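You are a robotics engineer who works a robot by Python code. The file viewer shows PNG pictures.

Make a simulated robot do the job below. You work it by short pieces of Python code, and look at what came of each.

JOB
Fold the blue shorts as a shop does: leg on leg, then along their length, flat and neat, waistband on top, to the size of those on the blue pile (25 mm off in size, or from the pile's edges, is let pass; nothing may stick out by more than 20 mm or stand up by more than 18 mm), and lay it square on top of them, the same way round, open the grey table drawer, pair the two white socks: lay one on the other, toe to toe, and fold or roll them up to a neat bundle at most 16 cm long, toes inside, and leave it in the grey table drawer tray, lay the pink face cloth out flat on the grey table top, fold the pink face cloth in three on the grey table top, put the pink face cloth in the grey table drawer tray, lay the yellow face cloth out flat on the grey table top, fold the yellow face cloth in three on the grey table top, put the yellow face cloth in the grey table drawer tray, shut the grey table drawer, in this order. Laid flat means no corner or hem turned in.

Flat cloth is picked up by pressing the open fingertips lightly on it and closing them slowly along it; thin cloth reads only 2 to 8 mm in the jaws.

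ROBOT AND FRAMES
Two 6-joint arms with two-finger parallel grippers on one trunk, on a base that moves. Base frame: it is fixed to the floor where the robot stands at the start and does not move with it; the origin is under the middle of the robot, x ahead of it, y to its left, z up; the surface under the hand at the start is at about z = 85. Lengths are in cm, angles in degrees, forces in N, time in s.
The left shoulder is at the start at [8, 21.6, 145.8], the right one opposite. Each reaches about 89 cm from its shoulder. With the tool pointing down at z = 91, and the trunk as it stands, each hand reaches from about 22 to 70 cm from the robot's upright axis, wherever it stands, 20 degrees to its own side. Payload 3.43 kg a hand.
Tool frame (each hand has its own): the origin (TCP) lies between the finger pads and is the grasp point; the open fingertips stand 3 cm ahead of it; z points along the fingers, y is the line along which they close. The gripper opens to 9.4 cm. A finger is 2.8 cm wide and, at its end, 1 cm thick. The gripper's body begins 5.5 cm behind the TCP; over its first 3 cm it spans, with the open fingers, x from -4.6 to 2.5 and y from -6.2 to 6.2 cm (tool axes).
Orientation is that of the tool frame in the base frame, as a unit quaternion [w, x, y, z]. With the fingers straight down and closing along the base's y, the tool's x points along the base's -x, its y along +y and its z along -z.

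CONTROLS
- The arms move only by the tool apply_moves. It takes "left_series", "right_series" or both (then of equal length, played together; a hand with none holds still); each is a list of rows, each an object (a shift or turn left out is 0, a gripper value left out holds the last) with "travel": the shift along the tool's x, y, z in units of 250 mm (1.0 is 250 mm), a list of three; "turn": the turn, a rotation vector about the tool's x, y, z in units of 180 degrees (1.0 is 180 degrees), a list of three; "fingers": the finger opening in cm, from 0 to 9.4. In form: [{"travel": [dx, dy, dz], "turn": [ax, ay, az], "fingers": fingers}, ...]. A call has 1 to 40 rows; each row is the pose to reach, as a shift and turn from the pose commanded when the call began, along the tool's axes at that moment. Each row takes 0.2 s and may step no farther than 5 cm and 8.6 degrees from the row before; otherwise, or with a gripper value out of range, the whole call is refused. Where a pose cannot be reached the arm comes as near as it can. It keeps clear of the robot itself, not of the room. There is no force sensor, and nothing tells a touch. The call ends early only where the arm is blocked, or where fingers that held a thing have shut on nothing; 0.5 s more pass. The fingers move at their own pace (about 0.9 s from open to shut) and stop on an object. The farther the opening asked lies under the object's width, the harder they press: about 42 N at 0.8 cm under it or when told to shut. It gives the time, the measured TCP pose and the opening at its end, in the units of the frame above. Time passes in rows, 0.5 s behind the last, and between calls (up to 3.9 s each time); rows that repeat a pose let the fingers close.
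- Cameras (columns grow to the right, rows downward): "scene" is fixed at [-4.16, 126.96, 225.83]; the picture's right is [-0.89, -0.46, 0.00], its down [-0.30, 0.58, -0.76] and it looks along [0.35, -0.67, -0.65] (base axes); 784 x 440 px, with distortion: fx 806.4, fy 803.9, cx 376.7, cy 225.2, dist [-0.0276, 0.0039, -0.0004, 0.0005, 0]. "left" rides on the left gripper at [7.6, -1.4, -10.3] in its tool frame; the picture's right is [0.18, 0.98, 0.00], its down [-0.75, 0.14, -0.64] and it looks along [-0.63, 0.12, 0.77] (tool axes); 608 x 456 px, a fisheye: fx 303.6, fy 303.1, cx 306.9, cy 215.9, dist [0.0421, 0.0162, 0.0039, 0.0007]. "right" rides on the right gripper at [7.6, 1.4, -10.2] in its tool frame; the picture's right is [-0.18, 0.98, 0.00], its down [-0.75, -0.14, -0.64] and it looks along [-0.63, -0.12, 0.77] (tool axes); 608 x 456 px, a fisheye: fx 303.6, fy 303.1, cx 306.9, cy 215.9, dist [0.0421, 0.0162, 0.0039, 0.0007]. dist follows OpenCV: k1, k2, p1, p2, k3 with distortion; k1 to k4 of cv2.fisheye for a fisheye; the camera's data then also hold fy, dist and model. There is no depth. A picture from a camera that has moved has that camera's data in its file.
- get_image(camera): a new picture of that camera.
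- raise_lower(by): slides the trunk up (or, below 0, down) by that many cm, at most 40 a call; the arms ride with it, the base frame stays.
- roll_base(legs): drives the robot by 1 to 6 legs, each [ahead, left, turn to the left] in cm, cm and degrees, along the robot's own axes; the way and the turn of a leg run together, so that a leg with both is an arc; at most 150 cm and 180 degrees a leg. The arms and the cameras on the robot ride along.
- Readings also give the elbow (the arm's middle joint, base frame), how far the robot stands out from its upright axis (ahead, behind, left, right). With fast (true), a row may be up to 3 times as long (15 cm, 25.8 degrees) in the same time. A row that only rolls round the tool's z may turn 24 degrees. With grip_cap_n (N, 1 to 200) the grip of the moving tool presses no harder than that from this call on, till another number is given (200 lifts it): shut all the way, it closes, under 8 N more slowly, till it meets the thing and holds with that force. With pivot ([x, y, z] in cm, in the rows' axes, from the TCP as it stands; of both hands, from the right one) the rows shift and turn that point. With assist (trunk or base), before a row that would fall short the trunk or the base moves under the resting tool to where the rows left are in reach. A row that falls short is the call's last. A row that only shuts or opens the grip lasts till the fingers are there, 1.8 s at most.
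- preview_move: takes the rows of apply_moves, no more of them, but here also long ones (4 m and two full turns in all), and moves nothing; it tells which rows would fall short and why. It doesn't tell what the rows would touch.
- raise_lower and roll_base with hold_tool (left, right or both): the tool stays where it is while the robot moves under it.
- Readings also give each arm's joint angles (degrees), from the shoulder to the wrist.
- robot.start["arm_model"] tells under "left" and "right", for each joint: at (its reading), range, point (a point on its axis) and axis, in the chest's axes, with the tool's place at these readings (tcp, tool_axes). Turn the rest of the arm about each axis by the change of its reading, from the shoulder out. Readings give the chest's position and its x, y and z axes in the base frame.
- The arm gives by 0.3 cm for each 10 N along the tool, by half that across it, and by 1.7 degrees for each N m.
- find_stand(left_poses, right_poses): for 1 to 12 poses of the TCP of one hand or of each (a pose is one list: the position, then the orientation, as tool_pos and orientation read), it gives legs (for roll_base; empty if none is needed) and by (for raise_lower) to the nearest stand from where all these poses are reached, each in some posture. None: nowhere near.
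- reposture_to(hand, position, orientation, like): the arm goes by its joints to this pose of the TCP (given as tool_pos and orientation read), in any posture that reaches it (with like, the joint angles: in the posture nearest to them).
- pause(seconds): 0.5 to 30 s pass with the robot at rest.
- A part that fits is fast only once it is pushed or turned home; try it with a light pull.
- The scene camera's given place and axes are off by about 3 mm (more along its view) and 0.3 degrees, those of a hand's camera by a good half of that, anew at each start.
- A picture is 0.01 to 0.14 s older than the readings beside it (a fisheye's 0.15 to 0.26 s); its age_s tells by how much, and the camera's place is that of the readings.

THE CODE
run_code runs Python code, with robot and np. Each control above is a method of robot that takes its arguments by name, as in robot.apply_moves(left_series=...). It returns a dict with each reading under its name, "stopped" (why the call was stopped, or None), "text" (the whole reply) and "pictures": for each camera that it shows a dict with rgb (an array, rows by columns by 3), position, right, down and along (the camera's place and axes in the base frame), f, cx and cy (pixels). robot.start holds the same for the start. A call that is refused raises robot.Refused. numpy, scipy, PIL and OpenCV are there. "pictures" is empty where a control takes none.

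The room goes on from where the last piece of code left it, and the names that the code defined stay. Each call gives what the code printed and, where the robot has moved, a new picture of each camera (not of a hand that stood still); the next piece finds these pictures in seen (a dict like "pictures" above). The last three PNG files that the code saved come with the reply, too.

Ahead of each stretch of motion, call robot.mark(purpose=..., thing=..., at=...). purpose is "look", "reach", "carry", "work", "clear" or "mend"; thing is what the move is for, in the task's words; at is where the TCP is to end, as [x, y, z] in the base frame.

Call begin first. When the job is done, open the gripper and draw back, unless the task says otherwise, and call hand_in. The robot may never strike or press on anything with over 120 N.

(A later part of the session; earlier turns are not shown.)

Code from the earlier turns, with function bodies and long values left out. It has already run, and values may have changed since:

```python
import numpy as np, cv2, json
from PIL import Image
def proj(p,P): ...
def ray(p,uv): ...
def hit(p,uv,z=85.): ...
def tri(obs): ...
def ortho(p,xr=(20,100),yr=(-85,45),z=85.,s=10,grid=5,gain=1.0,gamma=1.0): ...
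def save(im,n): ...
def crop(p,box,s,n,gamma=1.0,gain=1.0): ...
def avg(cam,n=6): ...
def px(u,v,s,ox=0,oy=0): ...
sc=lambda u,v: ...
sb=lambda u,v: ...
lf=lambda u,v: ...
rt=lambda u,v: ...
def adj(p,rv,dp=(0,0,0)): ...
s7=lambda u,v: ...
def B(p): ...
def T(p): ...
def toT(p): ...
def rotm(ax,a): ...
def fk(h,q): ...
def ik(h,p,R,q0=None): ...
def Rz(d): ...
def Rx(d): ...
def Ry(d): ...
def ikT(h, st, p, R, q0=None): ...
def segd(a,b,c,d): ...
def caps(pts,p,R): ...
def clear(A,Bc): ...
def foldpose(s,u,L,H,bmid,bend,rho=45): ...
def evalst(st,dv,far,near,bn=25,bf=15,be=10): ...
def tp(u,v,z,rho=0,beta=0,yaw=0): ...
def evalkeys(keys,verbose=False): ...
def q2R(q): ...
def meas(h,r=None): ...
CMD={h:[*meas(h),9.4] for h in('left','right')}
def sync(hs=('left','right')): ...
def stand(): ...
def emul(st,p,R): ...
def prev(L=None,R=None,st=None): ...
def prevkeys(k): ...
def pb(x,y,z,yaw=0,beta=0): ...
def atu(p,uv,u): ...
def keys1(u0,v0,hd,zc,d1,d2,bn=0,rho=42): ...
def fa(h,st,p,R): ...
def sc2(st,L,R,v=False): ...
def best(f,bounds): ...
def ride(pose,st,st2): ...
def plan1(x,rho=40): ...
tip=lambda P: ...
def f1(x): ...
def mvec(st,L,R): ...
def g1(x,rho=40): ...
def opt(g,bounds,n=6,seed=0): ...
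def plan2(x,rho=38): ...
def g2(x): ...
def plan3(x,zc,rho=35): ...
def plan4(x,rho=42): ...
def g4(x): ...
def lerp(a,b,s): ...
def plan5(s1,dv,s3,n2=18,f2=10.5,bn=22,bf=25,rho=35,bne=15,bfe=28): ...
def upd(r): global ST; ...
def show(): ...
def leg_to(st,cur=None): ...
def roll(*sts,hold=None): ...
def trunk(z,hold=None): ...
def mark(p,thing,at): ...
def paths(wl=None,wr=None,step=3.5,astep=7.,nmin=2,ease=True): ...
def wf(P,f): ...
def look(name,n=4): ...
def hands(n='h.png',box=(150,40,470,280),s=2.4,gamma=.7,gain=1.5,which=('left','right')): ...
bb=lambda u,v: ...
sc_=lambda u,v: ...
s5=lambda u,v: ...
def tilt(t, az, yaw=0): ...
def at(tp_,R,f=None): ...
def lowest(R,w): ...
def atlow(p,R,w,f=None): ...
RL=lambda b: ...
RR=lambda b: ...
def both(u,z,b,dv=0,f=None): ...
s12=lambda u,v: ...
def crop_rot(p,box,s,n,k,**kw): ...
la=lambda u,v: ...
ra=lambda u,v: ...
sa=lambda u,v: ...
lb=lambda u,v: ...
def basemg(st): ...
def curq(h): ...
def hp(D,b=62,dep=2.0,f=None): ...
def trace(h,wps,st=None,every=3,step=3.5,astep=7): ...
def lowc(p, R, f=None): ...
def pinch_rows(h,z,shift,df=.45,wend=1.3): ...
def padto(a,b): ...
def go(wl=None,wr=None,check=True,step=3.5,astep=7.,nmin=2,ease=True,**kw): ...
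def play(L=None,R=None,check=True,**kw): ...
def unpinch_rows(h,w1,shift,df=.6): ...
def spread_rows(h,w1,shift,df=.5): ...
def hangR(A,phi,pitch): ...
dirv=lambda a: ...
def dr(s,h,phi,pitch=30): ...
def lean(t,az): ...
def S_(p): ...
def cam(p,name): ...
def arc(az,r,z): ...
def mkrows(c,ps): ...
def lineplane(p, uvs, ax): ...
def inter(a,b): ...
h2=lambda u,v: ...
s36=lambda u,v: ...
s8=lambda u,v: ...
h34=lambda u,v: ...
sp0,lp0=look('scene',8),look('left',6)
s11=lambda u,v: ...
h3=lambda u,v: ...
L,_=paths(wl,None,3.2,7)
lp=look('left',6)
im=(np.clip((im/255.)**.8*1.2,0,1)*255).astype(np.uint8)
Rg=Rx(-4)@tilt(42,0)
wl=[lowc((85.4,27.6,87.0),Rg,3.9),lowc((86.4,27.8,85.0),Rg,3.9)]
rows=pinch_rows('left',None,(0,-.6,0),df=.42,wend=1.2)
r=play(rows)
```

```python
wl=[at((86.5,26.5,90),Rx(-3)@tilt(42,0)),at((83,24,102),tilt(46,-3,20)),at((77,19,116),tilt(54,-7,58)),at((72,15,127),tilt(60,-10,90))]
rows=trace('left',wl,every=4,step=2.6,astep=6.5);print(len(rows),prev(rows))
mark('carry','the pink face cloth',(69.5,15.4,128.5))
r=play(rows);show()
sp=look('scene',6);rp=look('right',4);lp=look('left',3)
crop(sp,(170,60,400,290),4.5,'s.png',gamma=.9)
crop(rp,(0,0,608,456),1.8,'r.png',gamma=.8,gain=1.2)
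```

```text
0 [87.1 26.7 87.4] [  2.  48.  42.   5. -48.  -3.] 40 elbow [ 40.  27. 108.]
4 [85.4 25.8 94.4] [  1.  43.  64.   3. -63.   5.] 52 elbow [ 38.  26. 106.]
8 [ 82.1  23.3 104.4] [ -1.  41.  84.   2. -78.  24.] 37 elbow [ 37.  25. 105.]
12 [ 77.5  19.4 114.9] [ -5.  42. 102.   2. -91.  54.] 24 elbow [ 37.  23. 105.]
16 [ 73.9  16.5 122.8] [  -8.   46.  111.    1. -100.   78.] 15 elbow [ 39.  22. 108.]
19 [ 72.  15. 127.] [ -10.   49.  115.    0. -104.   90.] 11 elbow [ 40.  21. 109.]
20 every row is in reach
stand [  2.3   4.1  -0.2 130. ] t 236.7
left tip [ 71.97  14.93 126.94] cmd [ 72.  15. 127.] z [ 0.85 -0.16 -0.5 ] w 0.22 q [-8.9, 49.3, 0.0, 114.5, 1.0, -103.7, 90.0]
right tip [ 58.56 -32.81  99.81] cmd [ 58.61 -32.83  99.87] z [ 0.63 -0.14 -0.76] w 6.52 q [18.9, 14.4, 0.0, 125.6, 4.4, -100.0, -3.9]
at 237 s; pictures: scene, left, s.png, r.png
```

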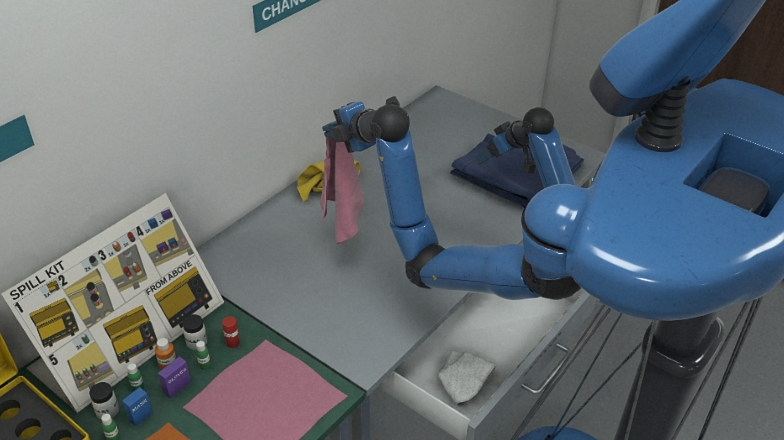

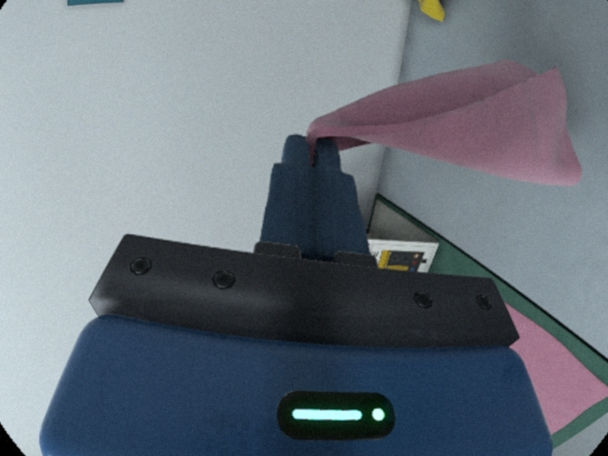

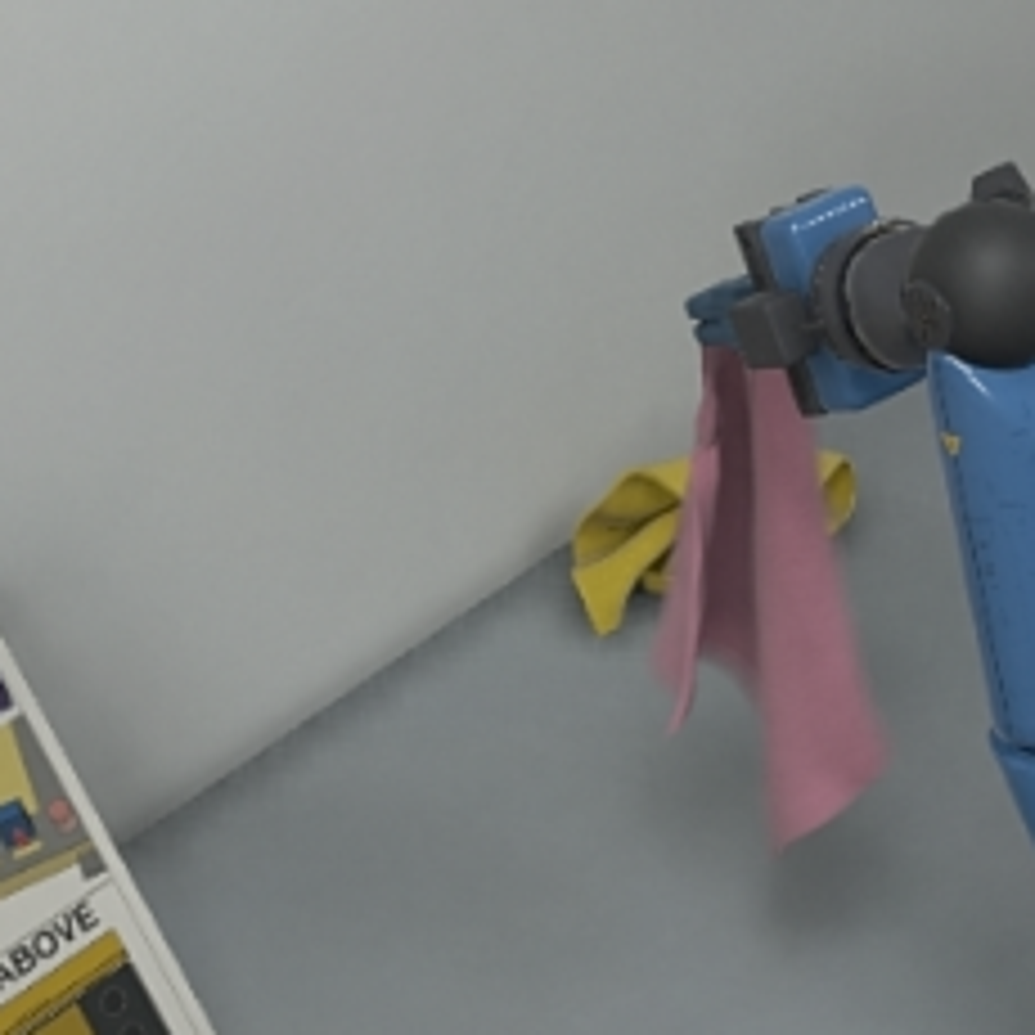

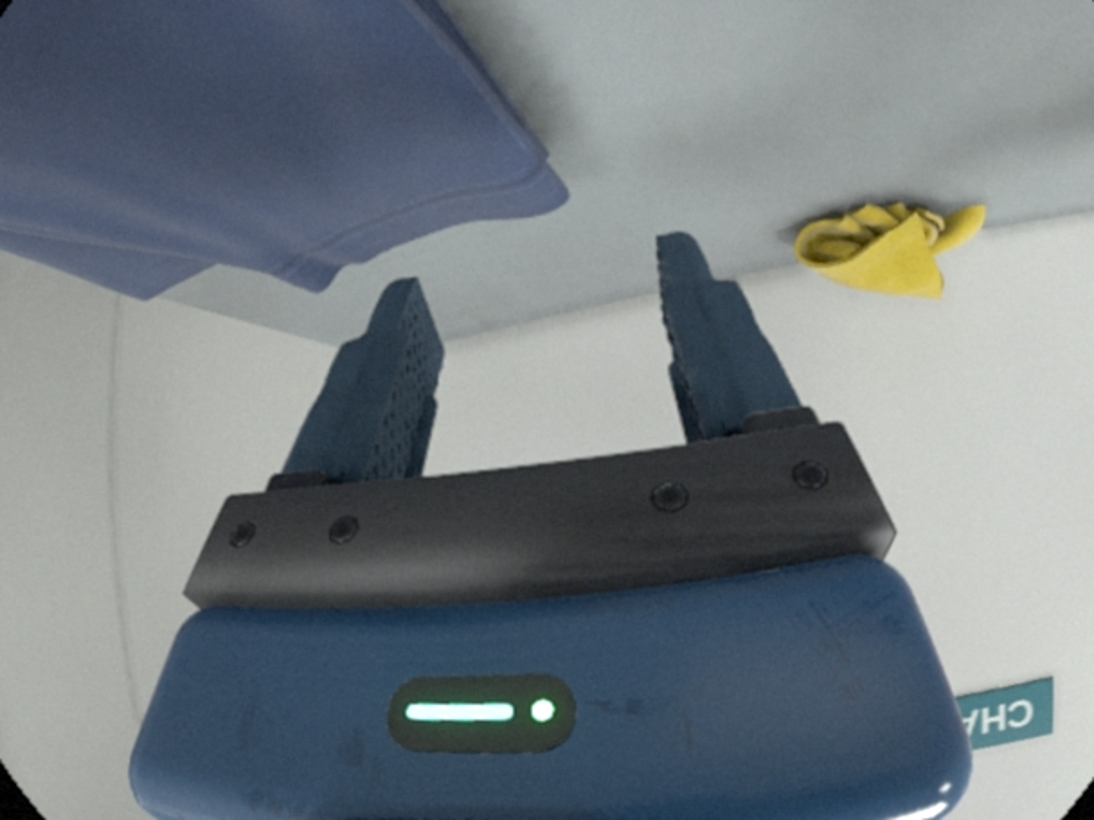

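```python
sp=look('scene',6);lp=look('left',5)
crop(sp,(290,90,400,260),6,'s.png',gamma=.9,gain=1.1)
crop(lp,(290,20,608,220),4,'h.png',gamma=.7,gain=1.3)
```

```text
at 242 s; pictures: s.png, h.png
```

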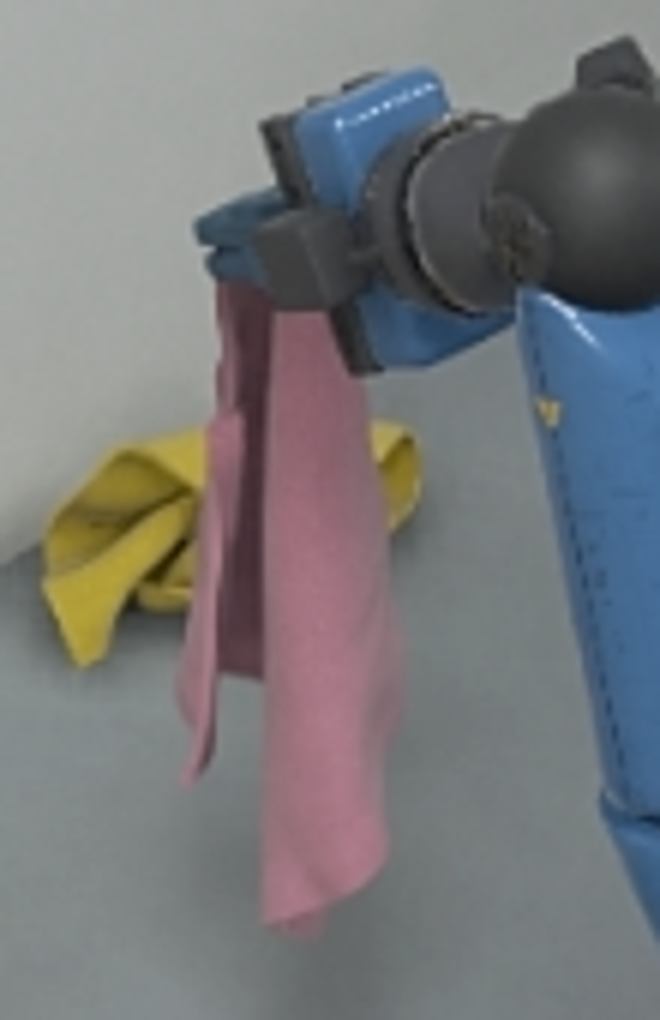

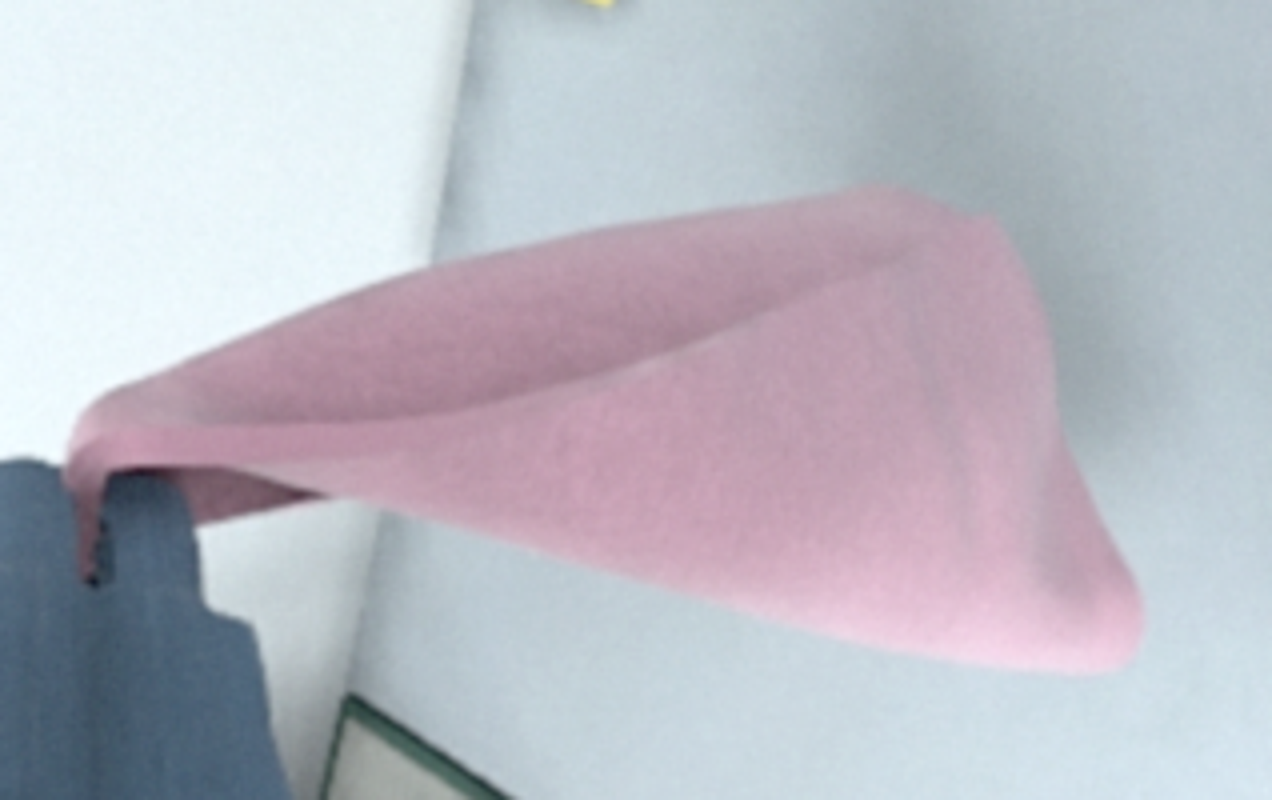

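```python
s6=lambda u,v:px(u,v,6,290,90);h4=lambda u,v:px(u,v,4,290,20)
print('C',tri([(sp,s6(400,690)),(lp,h4(985,218))]))
print('lobe',tri([(sp,s6(385,850)),(lp,h4(1140,620))]),tri([(sp,s6(265,920)),(lp,h4(1130,655))]))
for z in(96,98,100,102,104): print(z,hit(lp,h4(985,218),z).round(1),(proj(sp,hit(lp,h4(985,218),z))-[290,90])*6)
ims=[]
for i in range(4):
    p=avg('left',1);ims.append(p['rgb'][20:220,440:608])
save(cv2.resize((np.clip((np.hstack(ims)/255.)**.7*1.3,0,1)*255).astype(np.uint8),None,fx=2,fy=2,interpolation=cv2.INTER_CUBIC),'h.png')
```

```text
C (array([ 71.57,   6.97, 100.69]), [array([-1.3, -0.4]), array([ 3.1, -0.6])])
lobe (array([ 64.82,  15.19, 101.02]), [array([0.6, 0.2]), array([-1.5,  0.2])]) (array([66.69, 17.76, 97.47]), [array([7.8, 1.9]), array([-17. ,   2.1])])
96 [73.5  6.8 96. ] [358.64 750.83]
98 [72.8  6.9 98. ] [368.19 722.32]
100 [ 72.1   7.1 100. ] [377.91 693.33]
102 [ 71.4   7.2 102. ] [387.8  663.83]
104 [ 70.7   7.3 104. ] [397.87 633.81]
at 246 s; pictures: h.png
```

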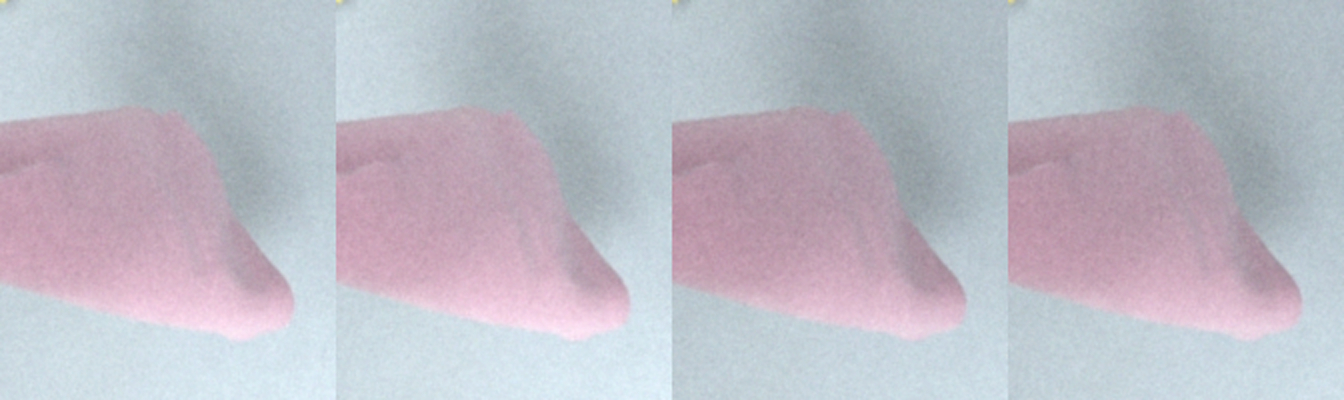

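```python
wl=[at((72,15,127),tilt(60,-25,90)),at((72,15,127),tilt(60,-40,90))]
wr=[at((61,-20,102),tilt(62,30,0),5.5),at((64.5,-3.5,102),tilt(85,72,0),4.6)]
L,R=paths(wl,wr,3.0,7);print(len(L),prev(L,R));trace('right',wr,every=5)
mark('reach','the pink face cloth',(63.6,-6.3,102.3))
r=play(L,R);show()
```

```text
16 every row is in reach
0 [ 58.8 -31.9 100.1] [ 20.  13. 127.   8. -99.  -6.] 16 elbow [ 21. -22.  96.]
5 [ 60.2 -24.6 101.5] [ 22.   9. 127.  31. -88. -24.] 20 elbow [ 19. -21.  95.]
10 [ 62.4 -12.5 102.3] [ 18.  12. 110.  64. -82. -51.] 33 elbow [ 21. -21.  95.]
15 [ 64.5  -3.5 102. ] [ 10.  21.  87.  83. -84. -71.] 31 elbow [ 26. -20.  98.]
stand [  2.3   4.1  -0.2 130. ] t 249.5
left tip [ 71.94  14.97 127.02] cmd [ 72.  15. 127.] z [ 0.66 -0.55 -0.5 ] w 0.22 q [3.6, 52.2, 0.0, 105.7, 37.4, -103.2, 74.6]
right tip [ 64.42  -3.47 101.95] cmd [ 64.5  -3.5 102. ] z [ 0.31  0.95 -0.08] w 4.52 q [9.3, 21.2, 0.0, 86.8, 82.8, -83.4, -71.1]
at 249 s; pictures: scene, right, left
```

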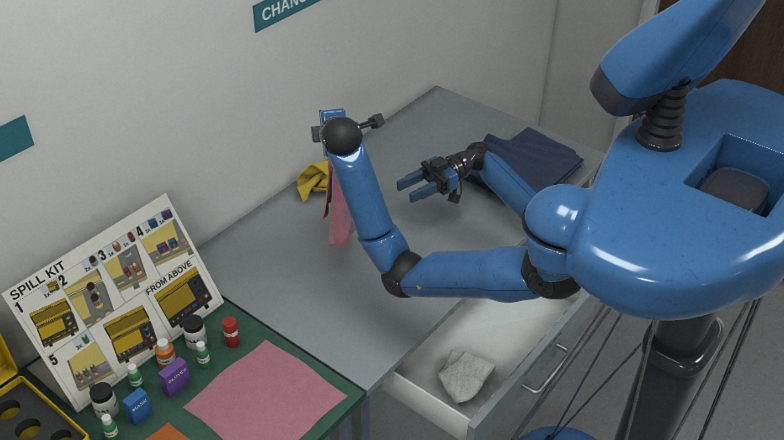

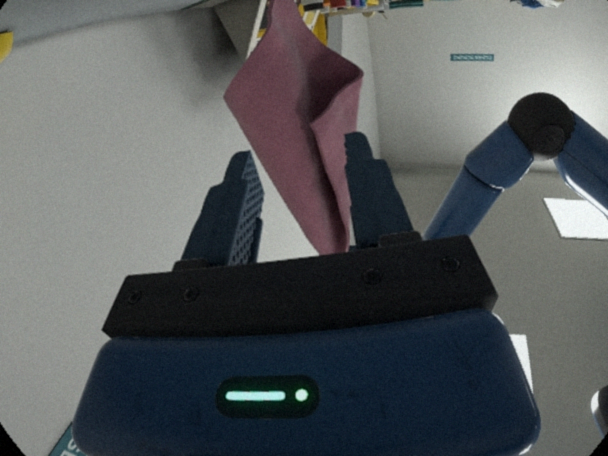

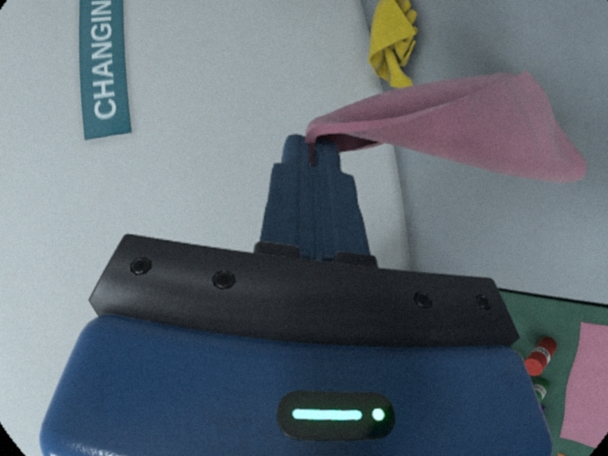

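```python
sp=look('scene',5);lp=look('left',4);rp=look('right',4)
crop(sp,(290,90,430,260),6,'s.png',gamma=.9,gain=1.1)
crop(lp,(290,20,608,220),4,'h.png',gamma=.7,gain=1.3)
crop(rp,(150,0,470,280),3.4,'r.png',gamma=.8,gain=1.2)
```

```text
at 250 s; pictures: s.png, h.png, r.png
```

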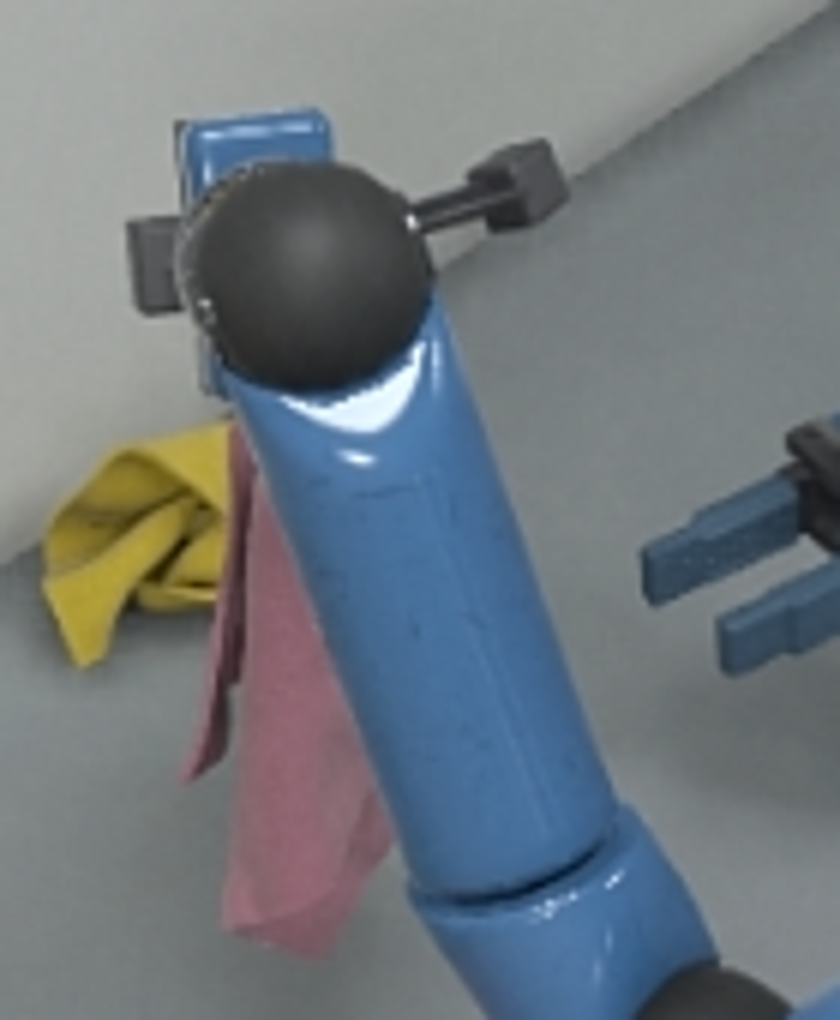

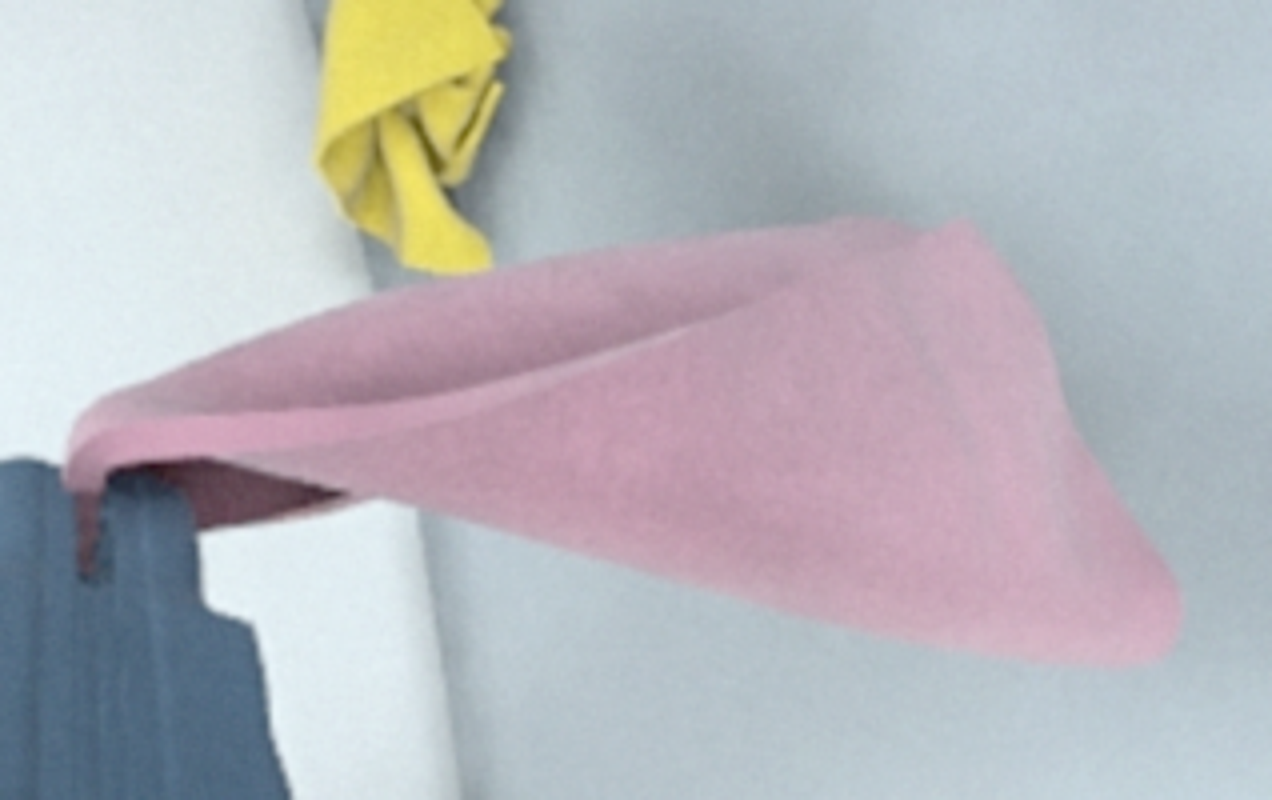

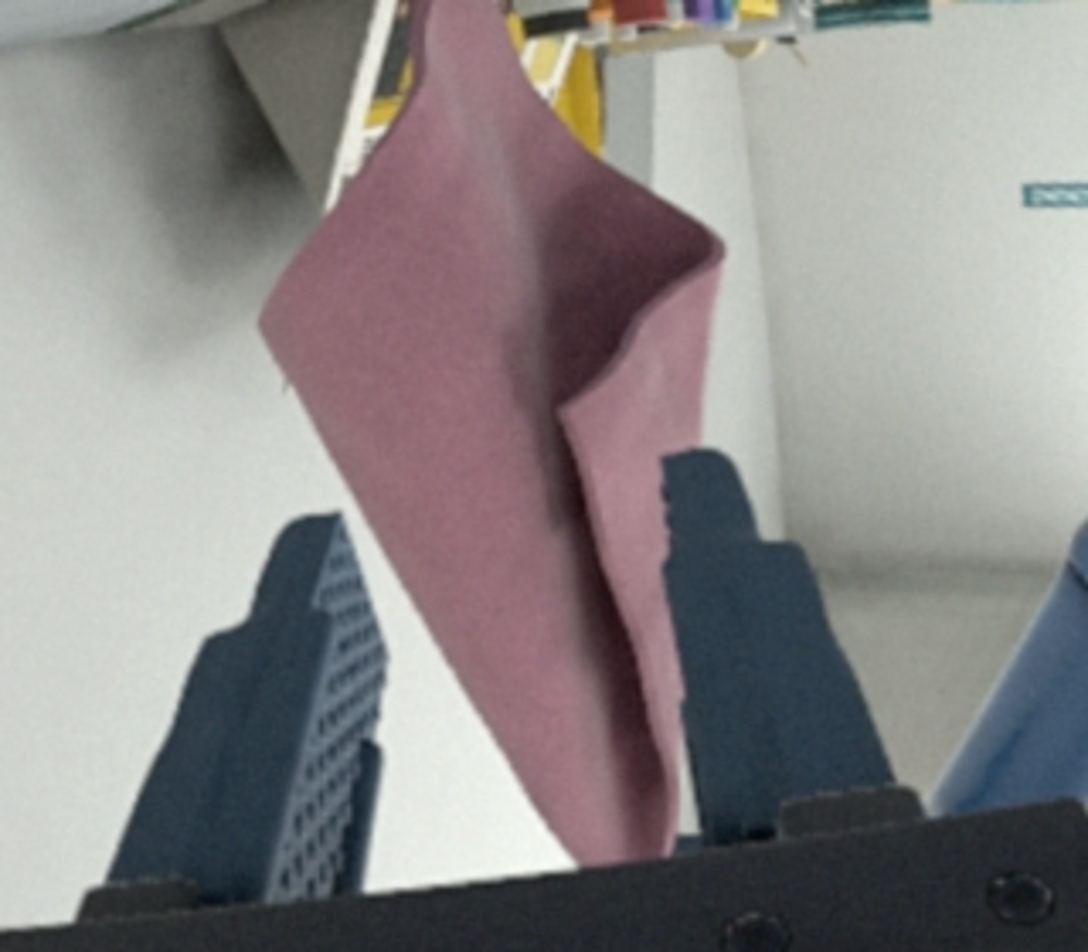

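```python
r34=lambda u,v:px(u,v,3.4,150,0)
for k,(a,b) in {'C':((965,218),(560,410)),'mid':((1050,370),(635,320)),'lobe':((1183,605),(722,250)),'rear':((860,215),(260,322))}.items(): print(k,tri([(lp,h4(*a)),(rp,r34(*b))]))
lp=look('left',3);rp=look('right',3)
crop(lp,(470,40,608,200),6,'h.png',gamma=.7,gain=1.3)
crop(rp,(260,40,400,200),6,'r.png',gamma=.8,gain=1.2)
```

```text
C (array([ 68.05,   8.69, 103.34]), [array([-3.2, -0.8]), array([ 3.1, -1.8])])
mid (array([ 66.95,  12.63, 102.12]), [array([-1.5, -0.3]), array([ 1.4, -0.6])])
lobe (array([ 65.  ,  18.52, 101.3 ]), [array([-4.6, -0.6]), array([ 3.9, -1. ])])
rear (array([73.26,  5.88, 98.7 ]), [array([-10.8,  -4.8]), array([ 12.6, -10.7])])
at 250 s; pictures: h.png, r.png
```

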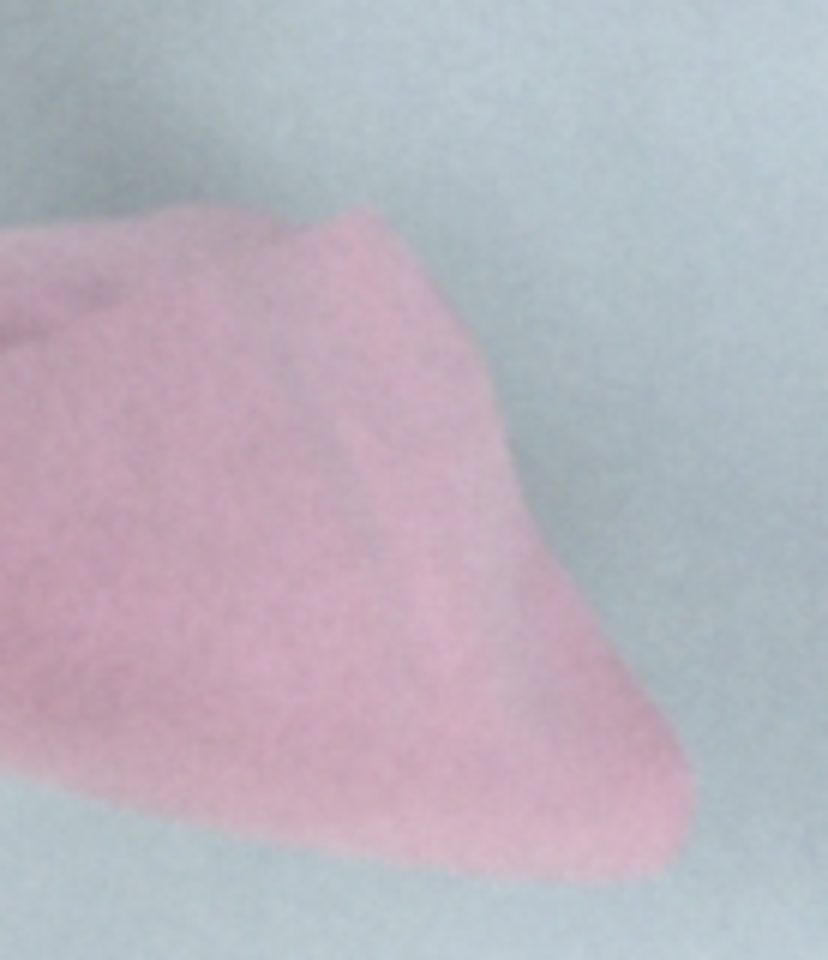

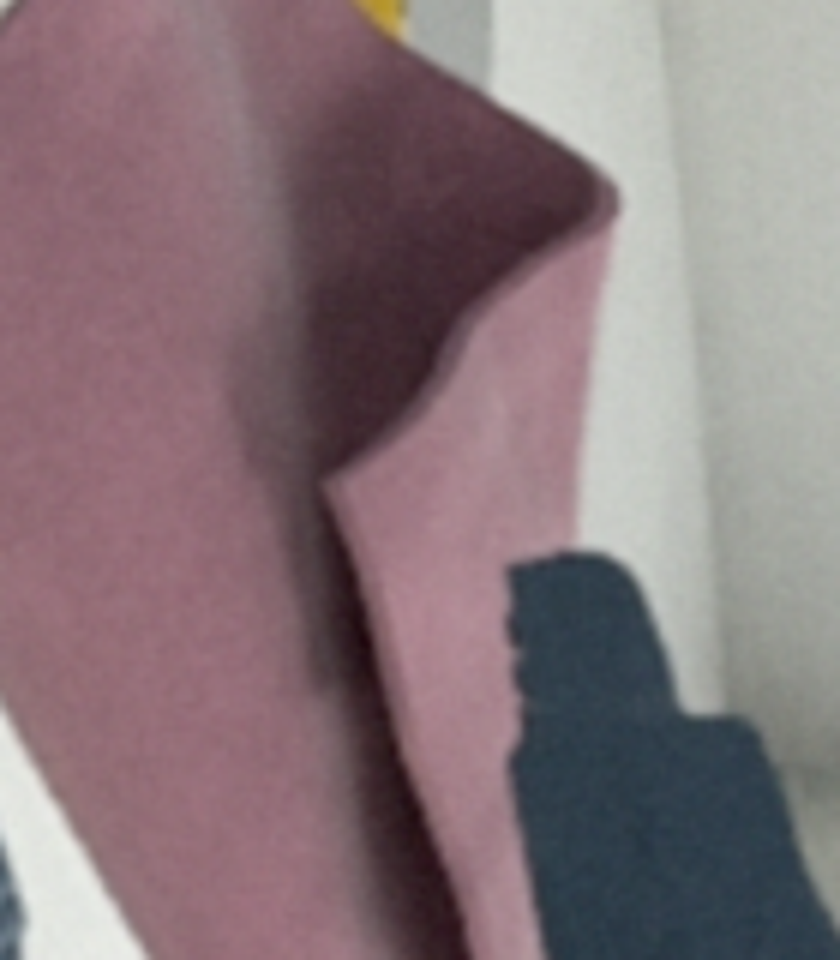

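```python
Rc=tilt(88,82,0)
wr=[at((66.7,3.5,103.9),tilt(87,80,0),4.2),at((67.8,11.0,104.3),Rc,4.2)]
r=go(None,wr,step=2.4,astep=6)
hands('h1.png',box=(190,60,420,240),s=3,which=('right',),gamma=.8,gain=1.2)
lp=look('left',2);crop(lp,(440,0,608,200),5,'h.png',gamma=.7,gain=1.3);show()
```

```text
stand [  2.3   4.1  -0.2 130. ] t 252.2
left tip [ 71.96  14.99 126.99] cmd [ 72.  15. 127.] z [ 0.66 -0.55 -0.5 ] w 0.22 q [3.6, 52.2, 0.0, 105.7, 37.4, -103.2, 74.6]
right tip [ 67.74  11.08 104.2 ] cmd [ 67.8  11.  104.3] z [ 0.14  0.99 -0.04] w 4.22 q [-6.2, 33.3, 0.0, 69.5, 84.5, -76.9, -76.4]
at 253 s; pictures: scene, right, h1.png, h.png
```

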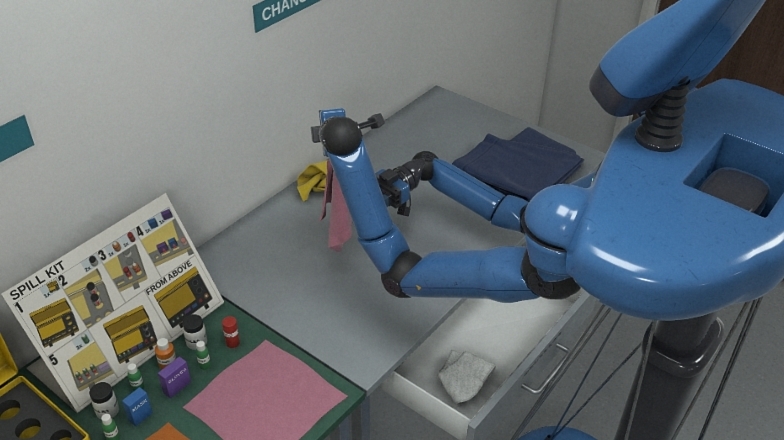

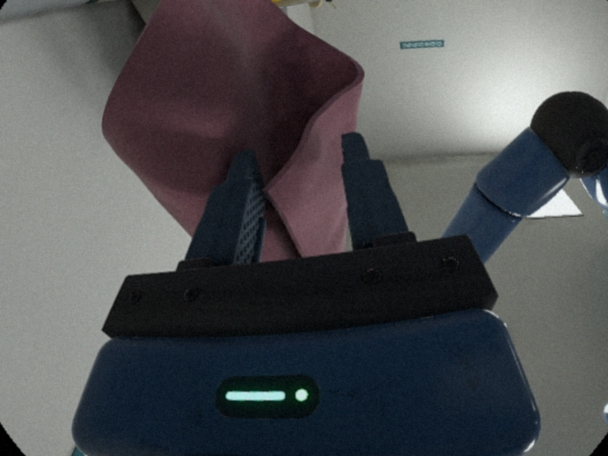

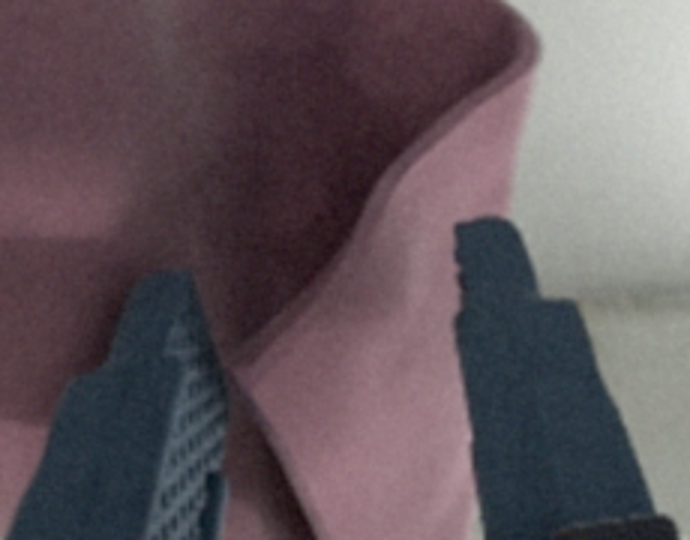

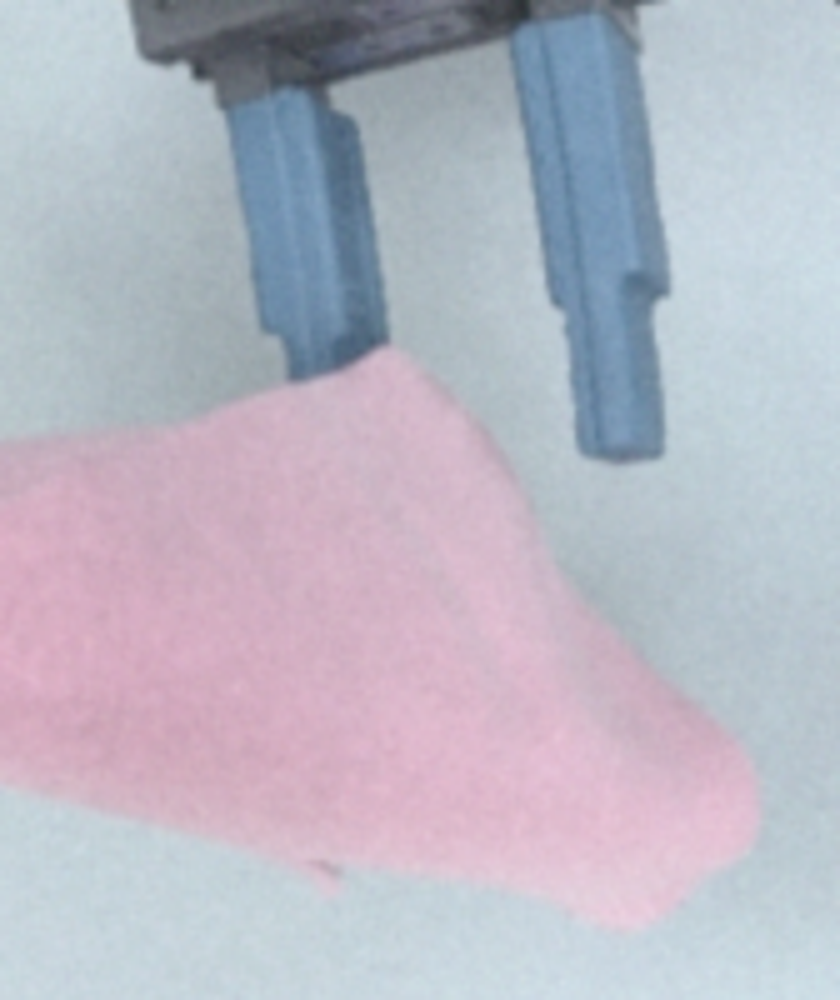

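```python
p,R_,_=CMD['right']
r=play(None,[(p,R_,0.)]);show()
VC=3.5
def pairT(u,z,t,half=11.5,al=-18,ar=8): return at((u,VC+half,z),tilt(t,al,90)),at((u,VC-half,z),tilt(t,ar,90))
for tz in(130,136,140):
    st=stand()[:3]+(tz,)
    for a in((74,114,60),(72,106,60),(60,96,58),(46.5,87,52),(43,88,52)):
        l_,r_=pairT(*a);print(tz,a,end=' ');sc2(st,l_[:2],r_[:2],v=True)
l1,r1=pairT(74,114,60);l2,r2=pairT(46.5,87,52);l3,r3=pairT(43,88.5,52)
print(prev([l1,l2,l3],[r1,r2,r3]))
```

```text
stand [  2.3   4.1  -0.2 130. ] t 257.1
left tip [ 71.97  14.98 126.98] cmd [ 72.  15. 127.] z [ 0.66 -0.55 -0.5 ] w 0.22 q [3.6, 52.2, 0.0, 105.7, 37.4, -103.2, 74.6]
right tip [ 67.75  10.99 104.21] cmd [ 67.8  11.  104.3] z [ 0.14  0.99 -0.04] w 0.28 q [-6.1, 33.2, 0.0, 69.6, 84.5, -76.9, -76.3]
130 (74, 114, 60) {'reach': 47, 'yawin': 49, 'yawout': 112, 'el': 36, 'wr': 29, 'sh': 100} {'reach': 48, 'yawin': 45, 'yawout': 116, 'el': 35, 'wr': 30, 'sh': 99} base 4.2 clr 12.0
130 (72, 106, 60) {'reach': 48, 'yawin': 48, 'yawout': 113, 'el': 35, 'wr': 39, 'sh': 89} {'reach': 49, 'yawin': 45, 'yawout': 116, 'el': 34, 'wr': 40, 'sh': 88} base 4.2 clr 12.0
130 (60, 96, 58) {'reach': 61, 'yawin': 46, 'yawout': 115, 'el': 21, 'wr': 48, 'sh': 64} {'reach': 62, 'yawin': 41, 'yawout': 120, 'el': 21, 'wr': 49, 'sh': 64} base 4.2 clr 11.9
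130 (46.5, 87, 52) {'reach': 68, 'yawin': 39, 'yawout': 122, 'el': 14, 'wr': 60, 'sh': 41} {'reach': 68, 'yawin': 33, 'yawout': 128, 'el': 15, 'wr': 59, 'sh': 41} base 4.2 clr 11.5
130 (43, 88, 52) {'reach': 73, 'yawin': 36, 'yawout': 125, 'el': 9, 'wr': 61, 'sh': 35} {'reach': 73, 'yawin': 28, 'yawout': 133, 'el': 10, 'wr': 58, 'sh': 35} base 4.2 clr 11.5
136 (74, 114, 60) {'reach': 45, 'yawin': 49, 'yawout': 112, 'el': 38, 'wr': 38, 'sh': 93} {'reach': 46, 'yawin': 45, 'yawout': 116, 'el': 37, 'wr': 39, 'sh': 93} base 4.2 clr 12.0
136 (72, 106, 60) {'reach': 44, 'yawin': 48, 'yawout': 113, 'el': 39, 'wr': 49, 'sh': 83} {'reach': 45, 'yawin': 45, 'yawout': 116, 'el': 39, 'wr': 50, 'sh': 83} base 4.2 clr 12.0
136 (60, 96, 58) {'reach': 54, 'yawin': 46, 'yawout': 115, 'el': 29, 'wr': 59, 'sh': 61} {'reach': 54, 'yawin': 41, 'yawout': 120, 'el': 29, 'wr': 60, 'sh': 60} base 4.2 clr 11.9
136 (46.5, 87, 52) {'reach': 58, 'yawin': 39, 'yawout': 122, 'el': 25, 'wr': 71, 'sh': 40} {'reach': 58, 'yawin': 33, 'yawout': 128, 'el': 25, 'wr': 69, 'sh': 40} base 4.2 clr 11.5
136 (43, 88, 52) {'reach': 63, 'yawin': 36, 'yawout': 125, 'el': 20, 'wr': 72, 'sh': 34} {'reach': 62, 'yawin': 28, 'yawout': 133, 'el': 20, 'wr': 69, 'sh': 34} base 4.2 clr 11.5
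140 (74, 114, 60) {'reach': 43, 'yawin': 49, 'yawout': 112, 'el': 40, 'wr': 44, 'sh': 89} {'reach': 44, 'yawin': 45, 'yawout': 116, 'el': 40, 'wr': 45, 'sh': 89} base 4.2 clr 12.0
140 (72, 106, 60) {'reach': 41, 'yawin': 48, 'yawout': 113, 'el': 43, 'wr': 55, 'sh': 81} {'reach': 41, 'yawin': 45, 'yawout': 116, 'el': 43, 'wr': 56, 'sh': 80} base 4.2 clr 12.0
140 (60, 96, 58) {'reach': 48, 'yawin': 46, 'yawout': 115, 'el': 35, 'wr': 67, 'sh': 59} {'reach': 49, 'yawin': 41, 'yawout': 120, 'el': 35, 'wr': 67, 'sh': 59} base 4.2 clr 11.9
140 (46.5, 87, 52) {'reach': 51, 'yawin': 39, 'yawout': 122, 'el': 32, 'wr': 78, 'sh': 40} {'reach': 51, 'yawin': 33, 'yawout': 128, 'el': 32, 'wr': 76, 'sh': 40} base 4.2 clr 11.5
140 (43, 88, 52) {'reach': 55, 'yawin': 36, 'yawout': 125, 'el': 27, 'wr': 79, 'sh': 34} {'reach': 55, 'yawin': 28, 'yawout': 133, 'el': 27, 'wr': 75, 'sh': 35} base 4.2 clr 11.5
every row is in reach
at 257 s; pictures: scene, right
```

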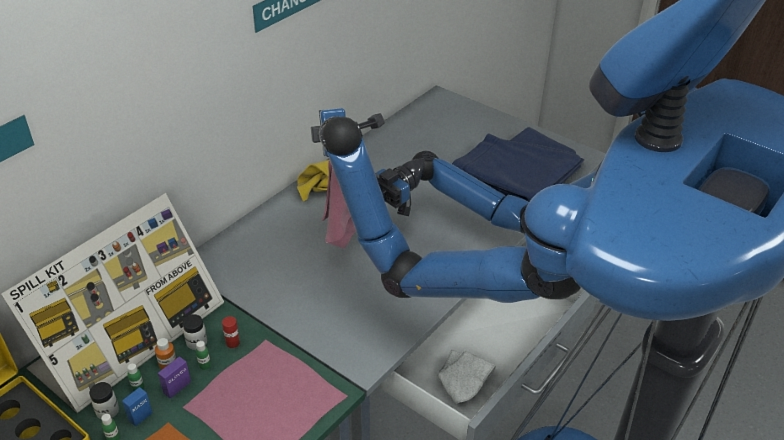

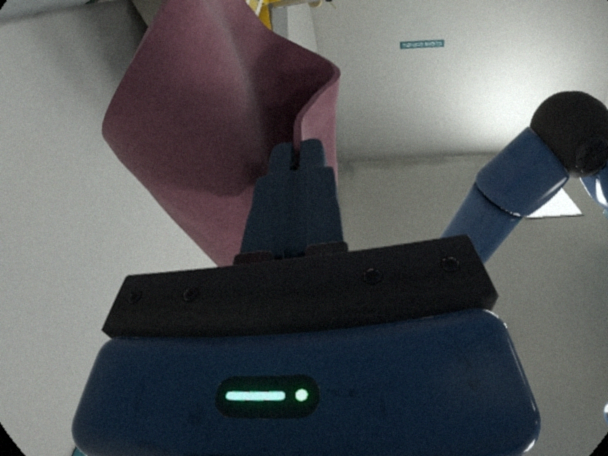

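```python
l1,r1=pairT(74,115,60,half=11.2)
wl=[at((73,15.5,122.5),tilt(60,-30,90)),l1]
wr=[at((70.5,-1,108),tilt(72,45,42)),r1]
L,R=paths(wl,wr,2.2,7)
print(len(L),np.round([np.linalg.norm(tip(a)-tip(b)) for a,b in zip(L,R)],1),min(sc2(stand(),a[:2],b[:2]) for a,b in zip(L,R)))
mark('work','the pink face cloth',(71.5,-8,116.5))
r=play(L,R);show()
sp=look('scene',4);lp=look('left',3);rp=look('right',3)
crop(sp,(300,90,470,260),6,'s.png',gamma=.9,gain=1.1)
hands('h.png',box=(200,0,608,300),s=1.8,gamma=.8,gain=1.2)
```

```text
17 [23.3 23.2 23.1 23.  22.8 22.6 22.4 22.2 22.1 22.  21.9 21.8 21.8 21.9 22.  22.2 22.4] 8.325920426201517
stand [  2.3   4.1  -0.2 130. ] t 261.1
left tip [ 73.93  14.67 114.99] cmd [ 74.   14.7 115. ] z [ 0.83 -0.27 -0.5 ] w 0.22 q [-5.4, 34.8, 0.0, 111.2, 10.7, -86.3, 83.1]
right tip [ 73.88  -7.66 114.98] cmd [ 74.   -7.7 115. ] z [ 0.86  0.12 -0.5 ] w 0.26 q [-9.8, 34.8, 0.0, 111.5, -1.4, -86.5, -89.4]
at 262 s; pictures: scene, right, left, s.png, h.png
```

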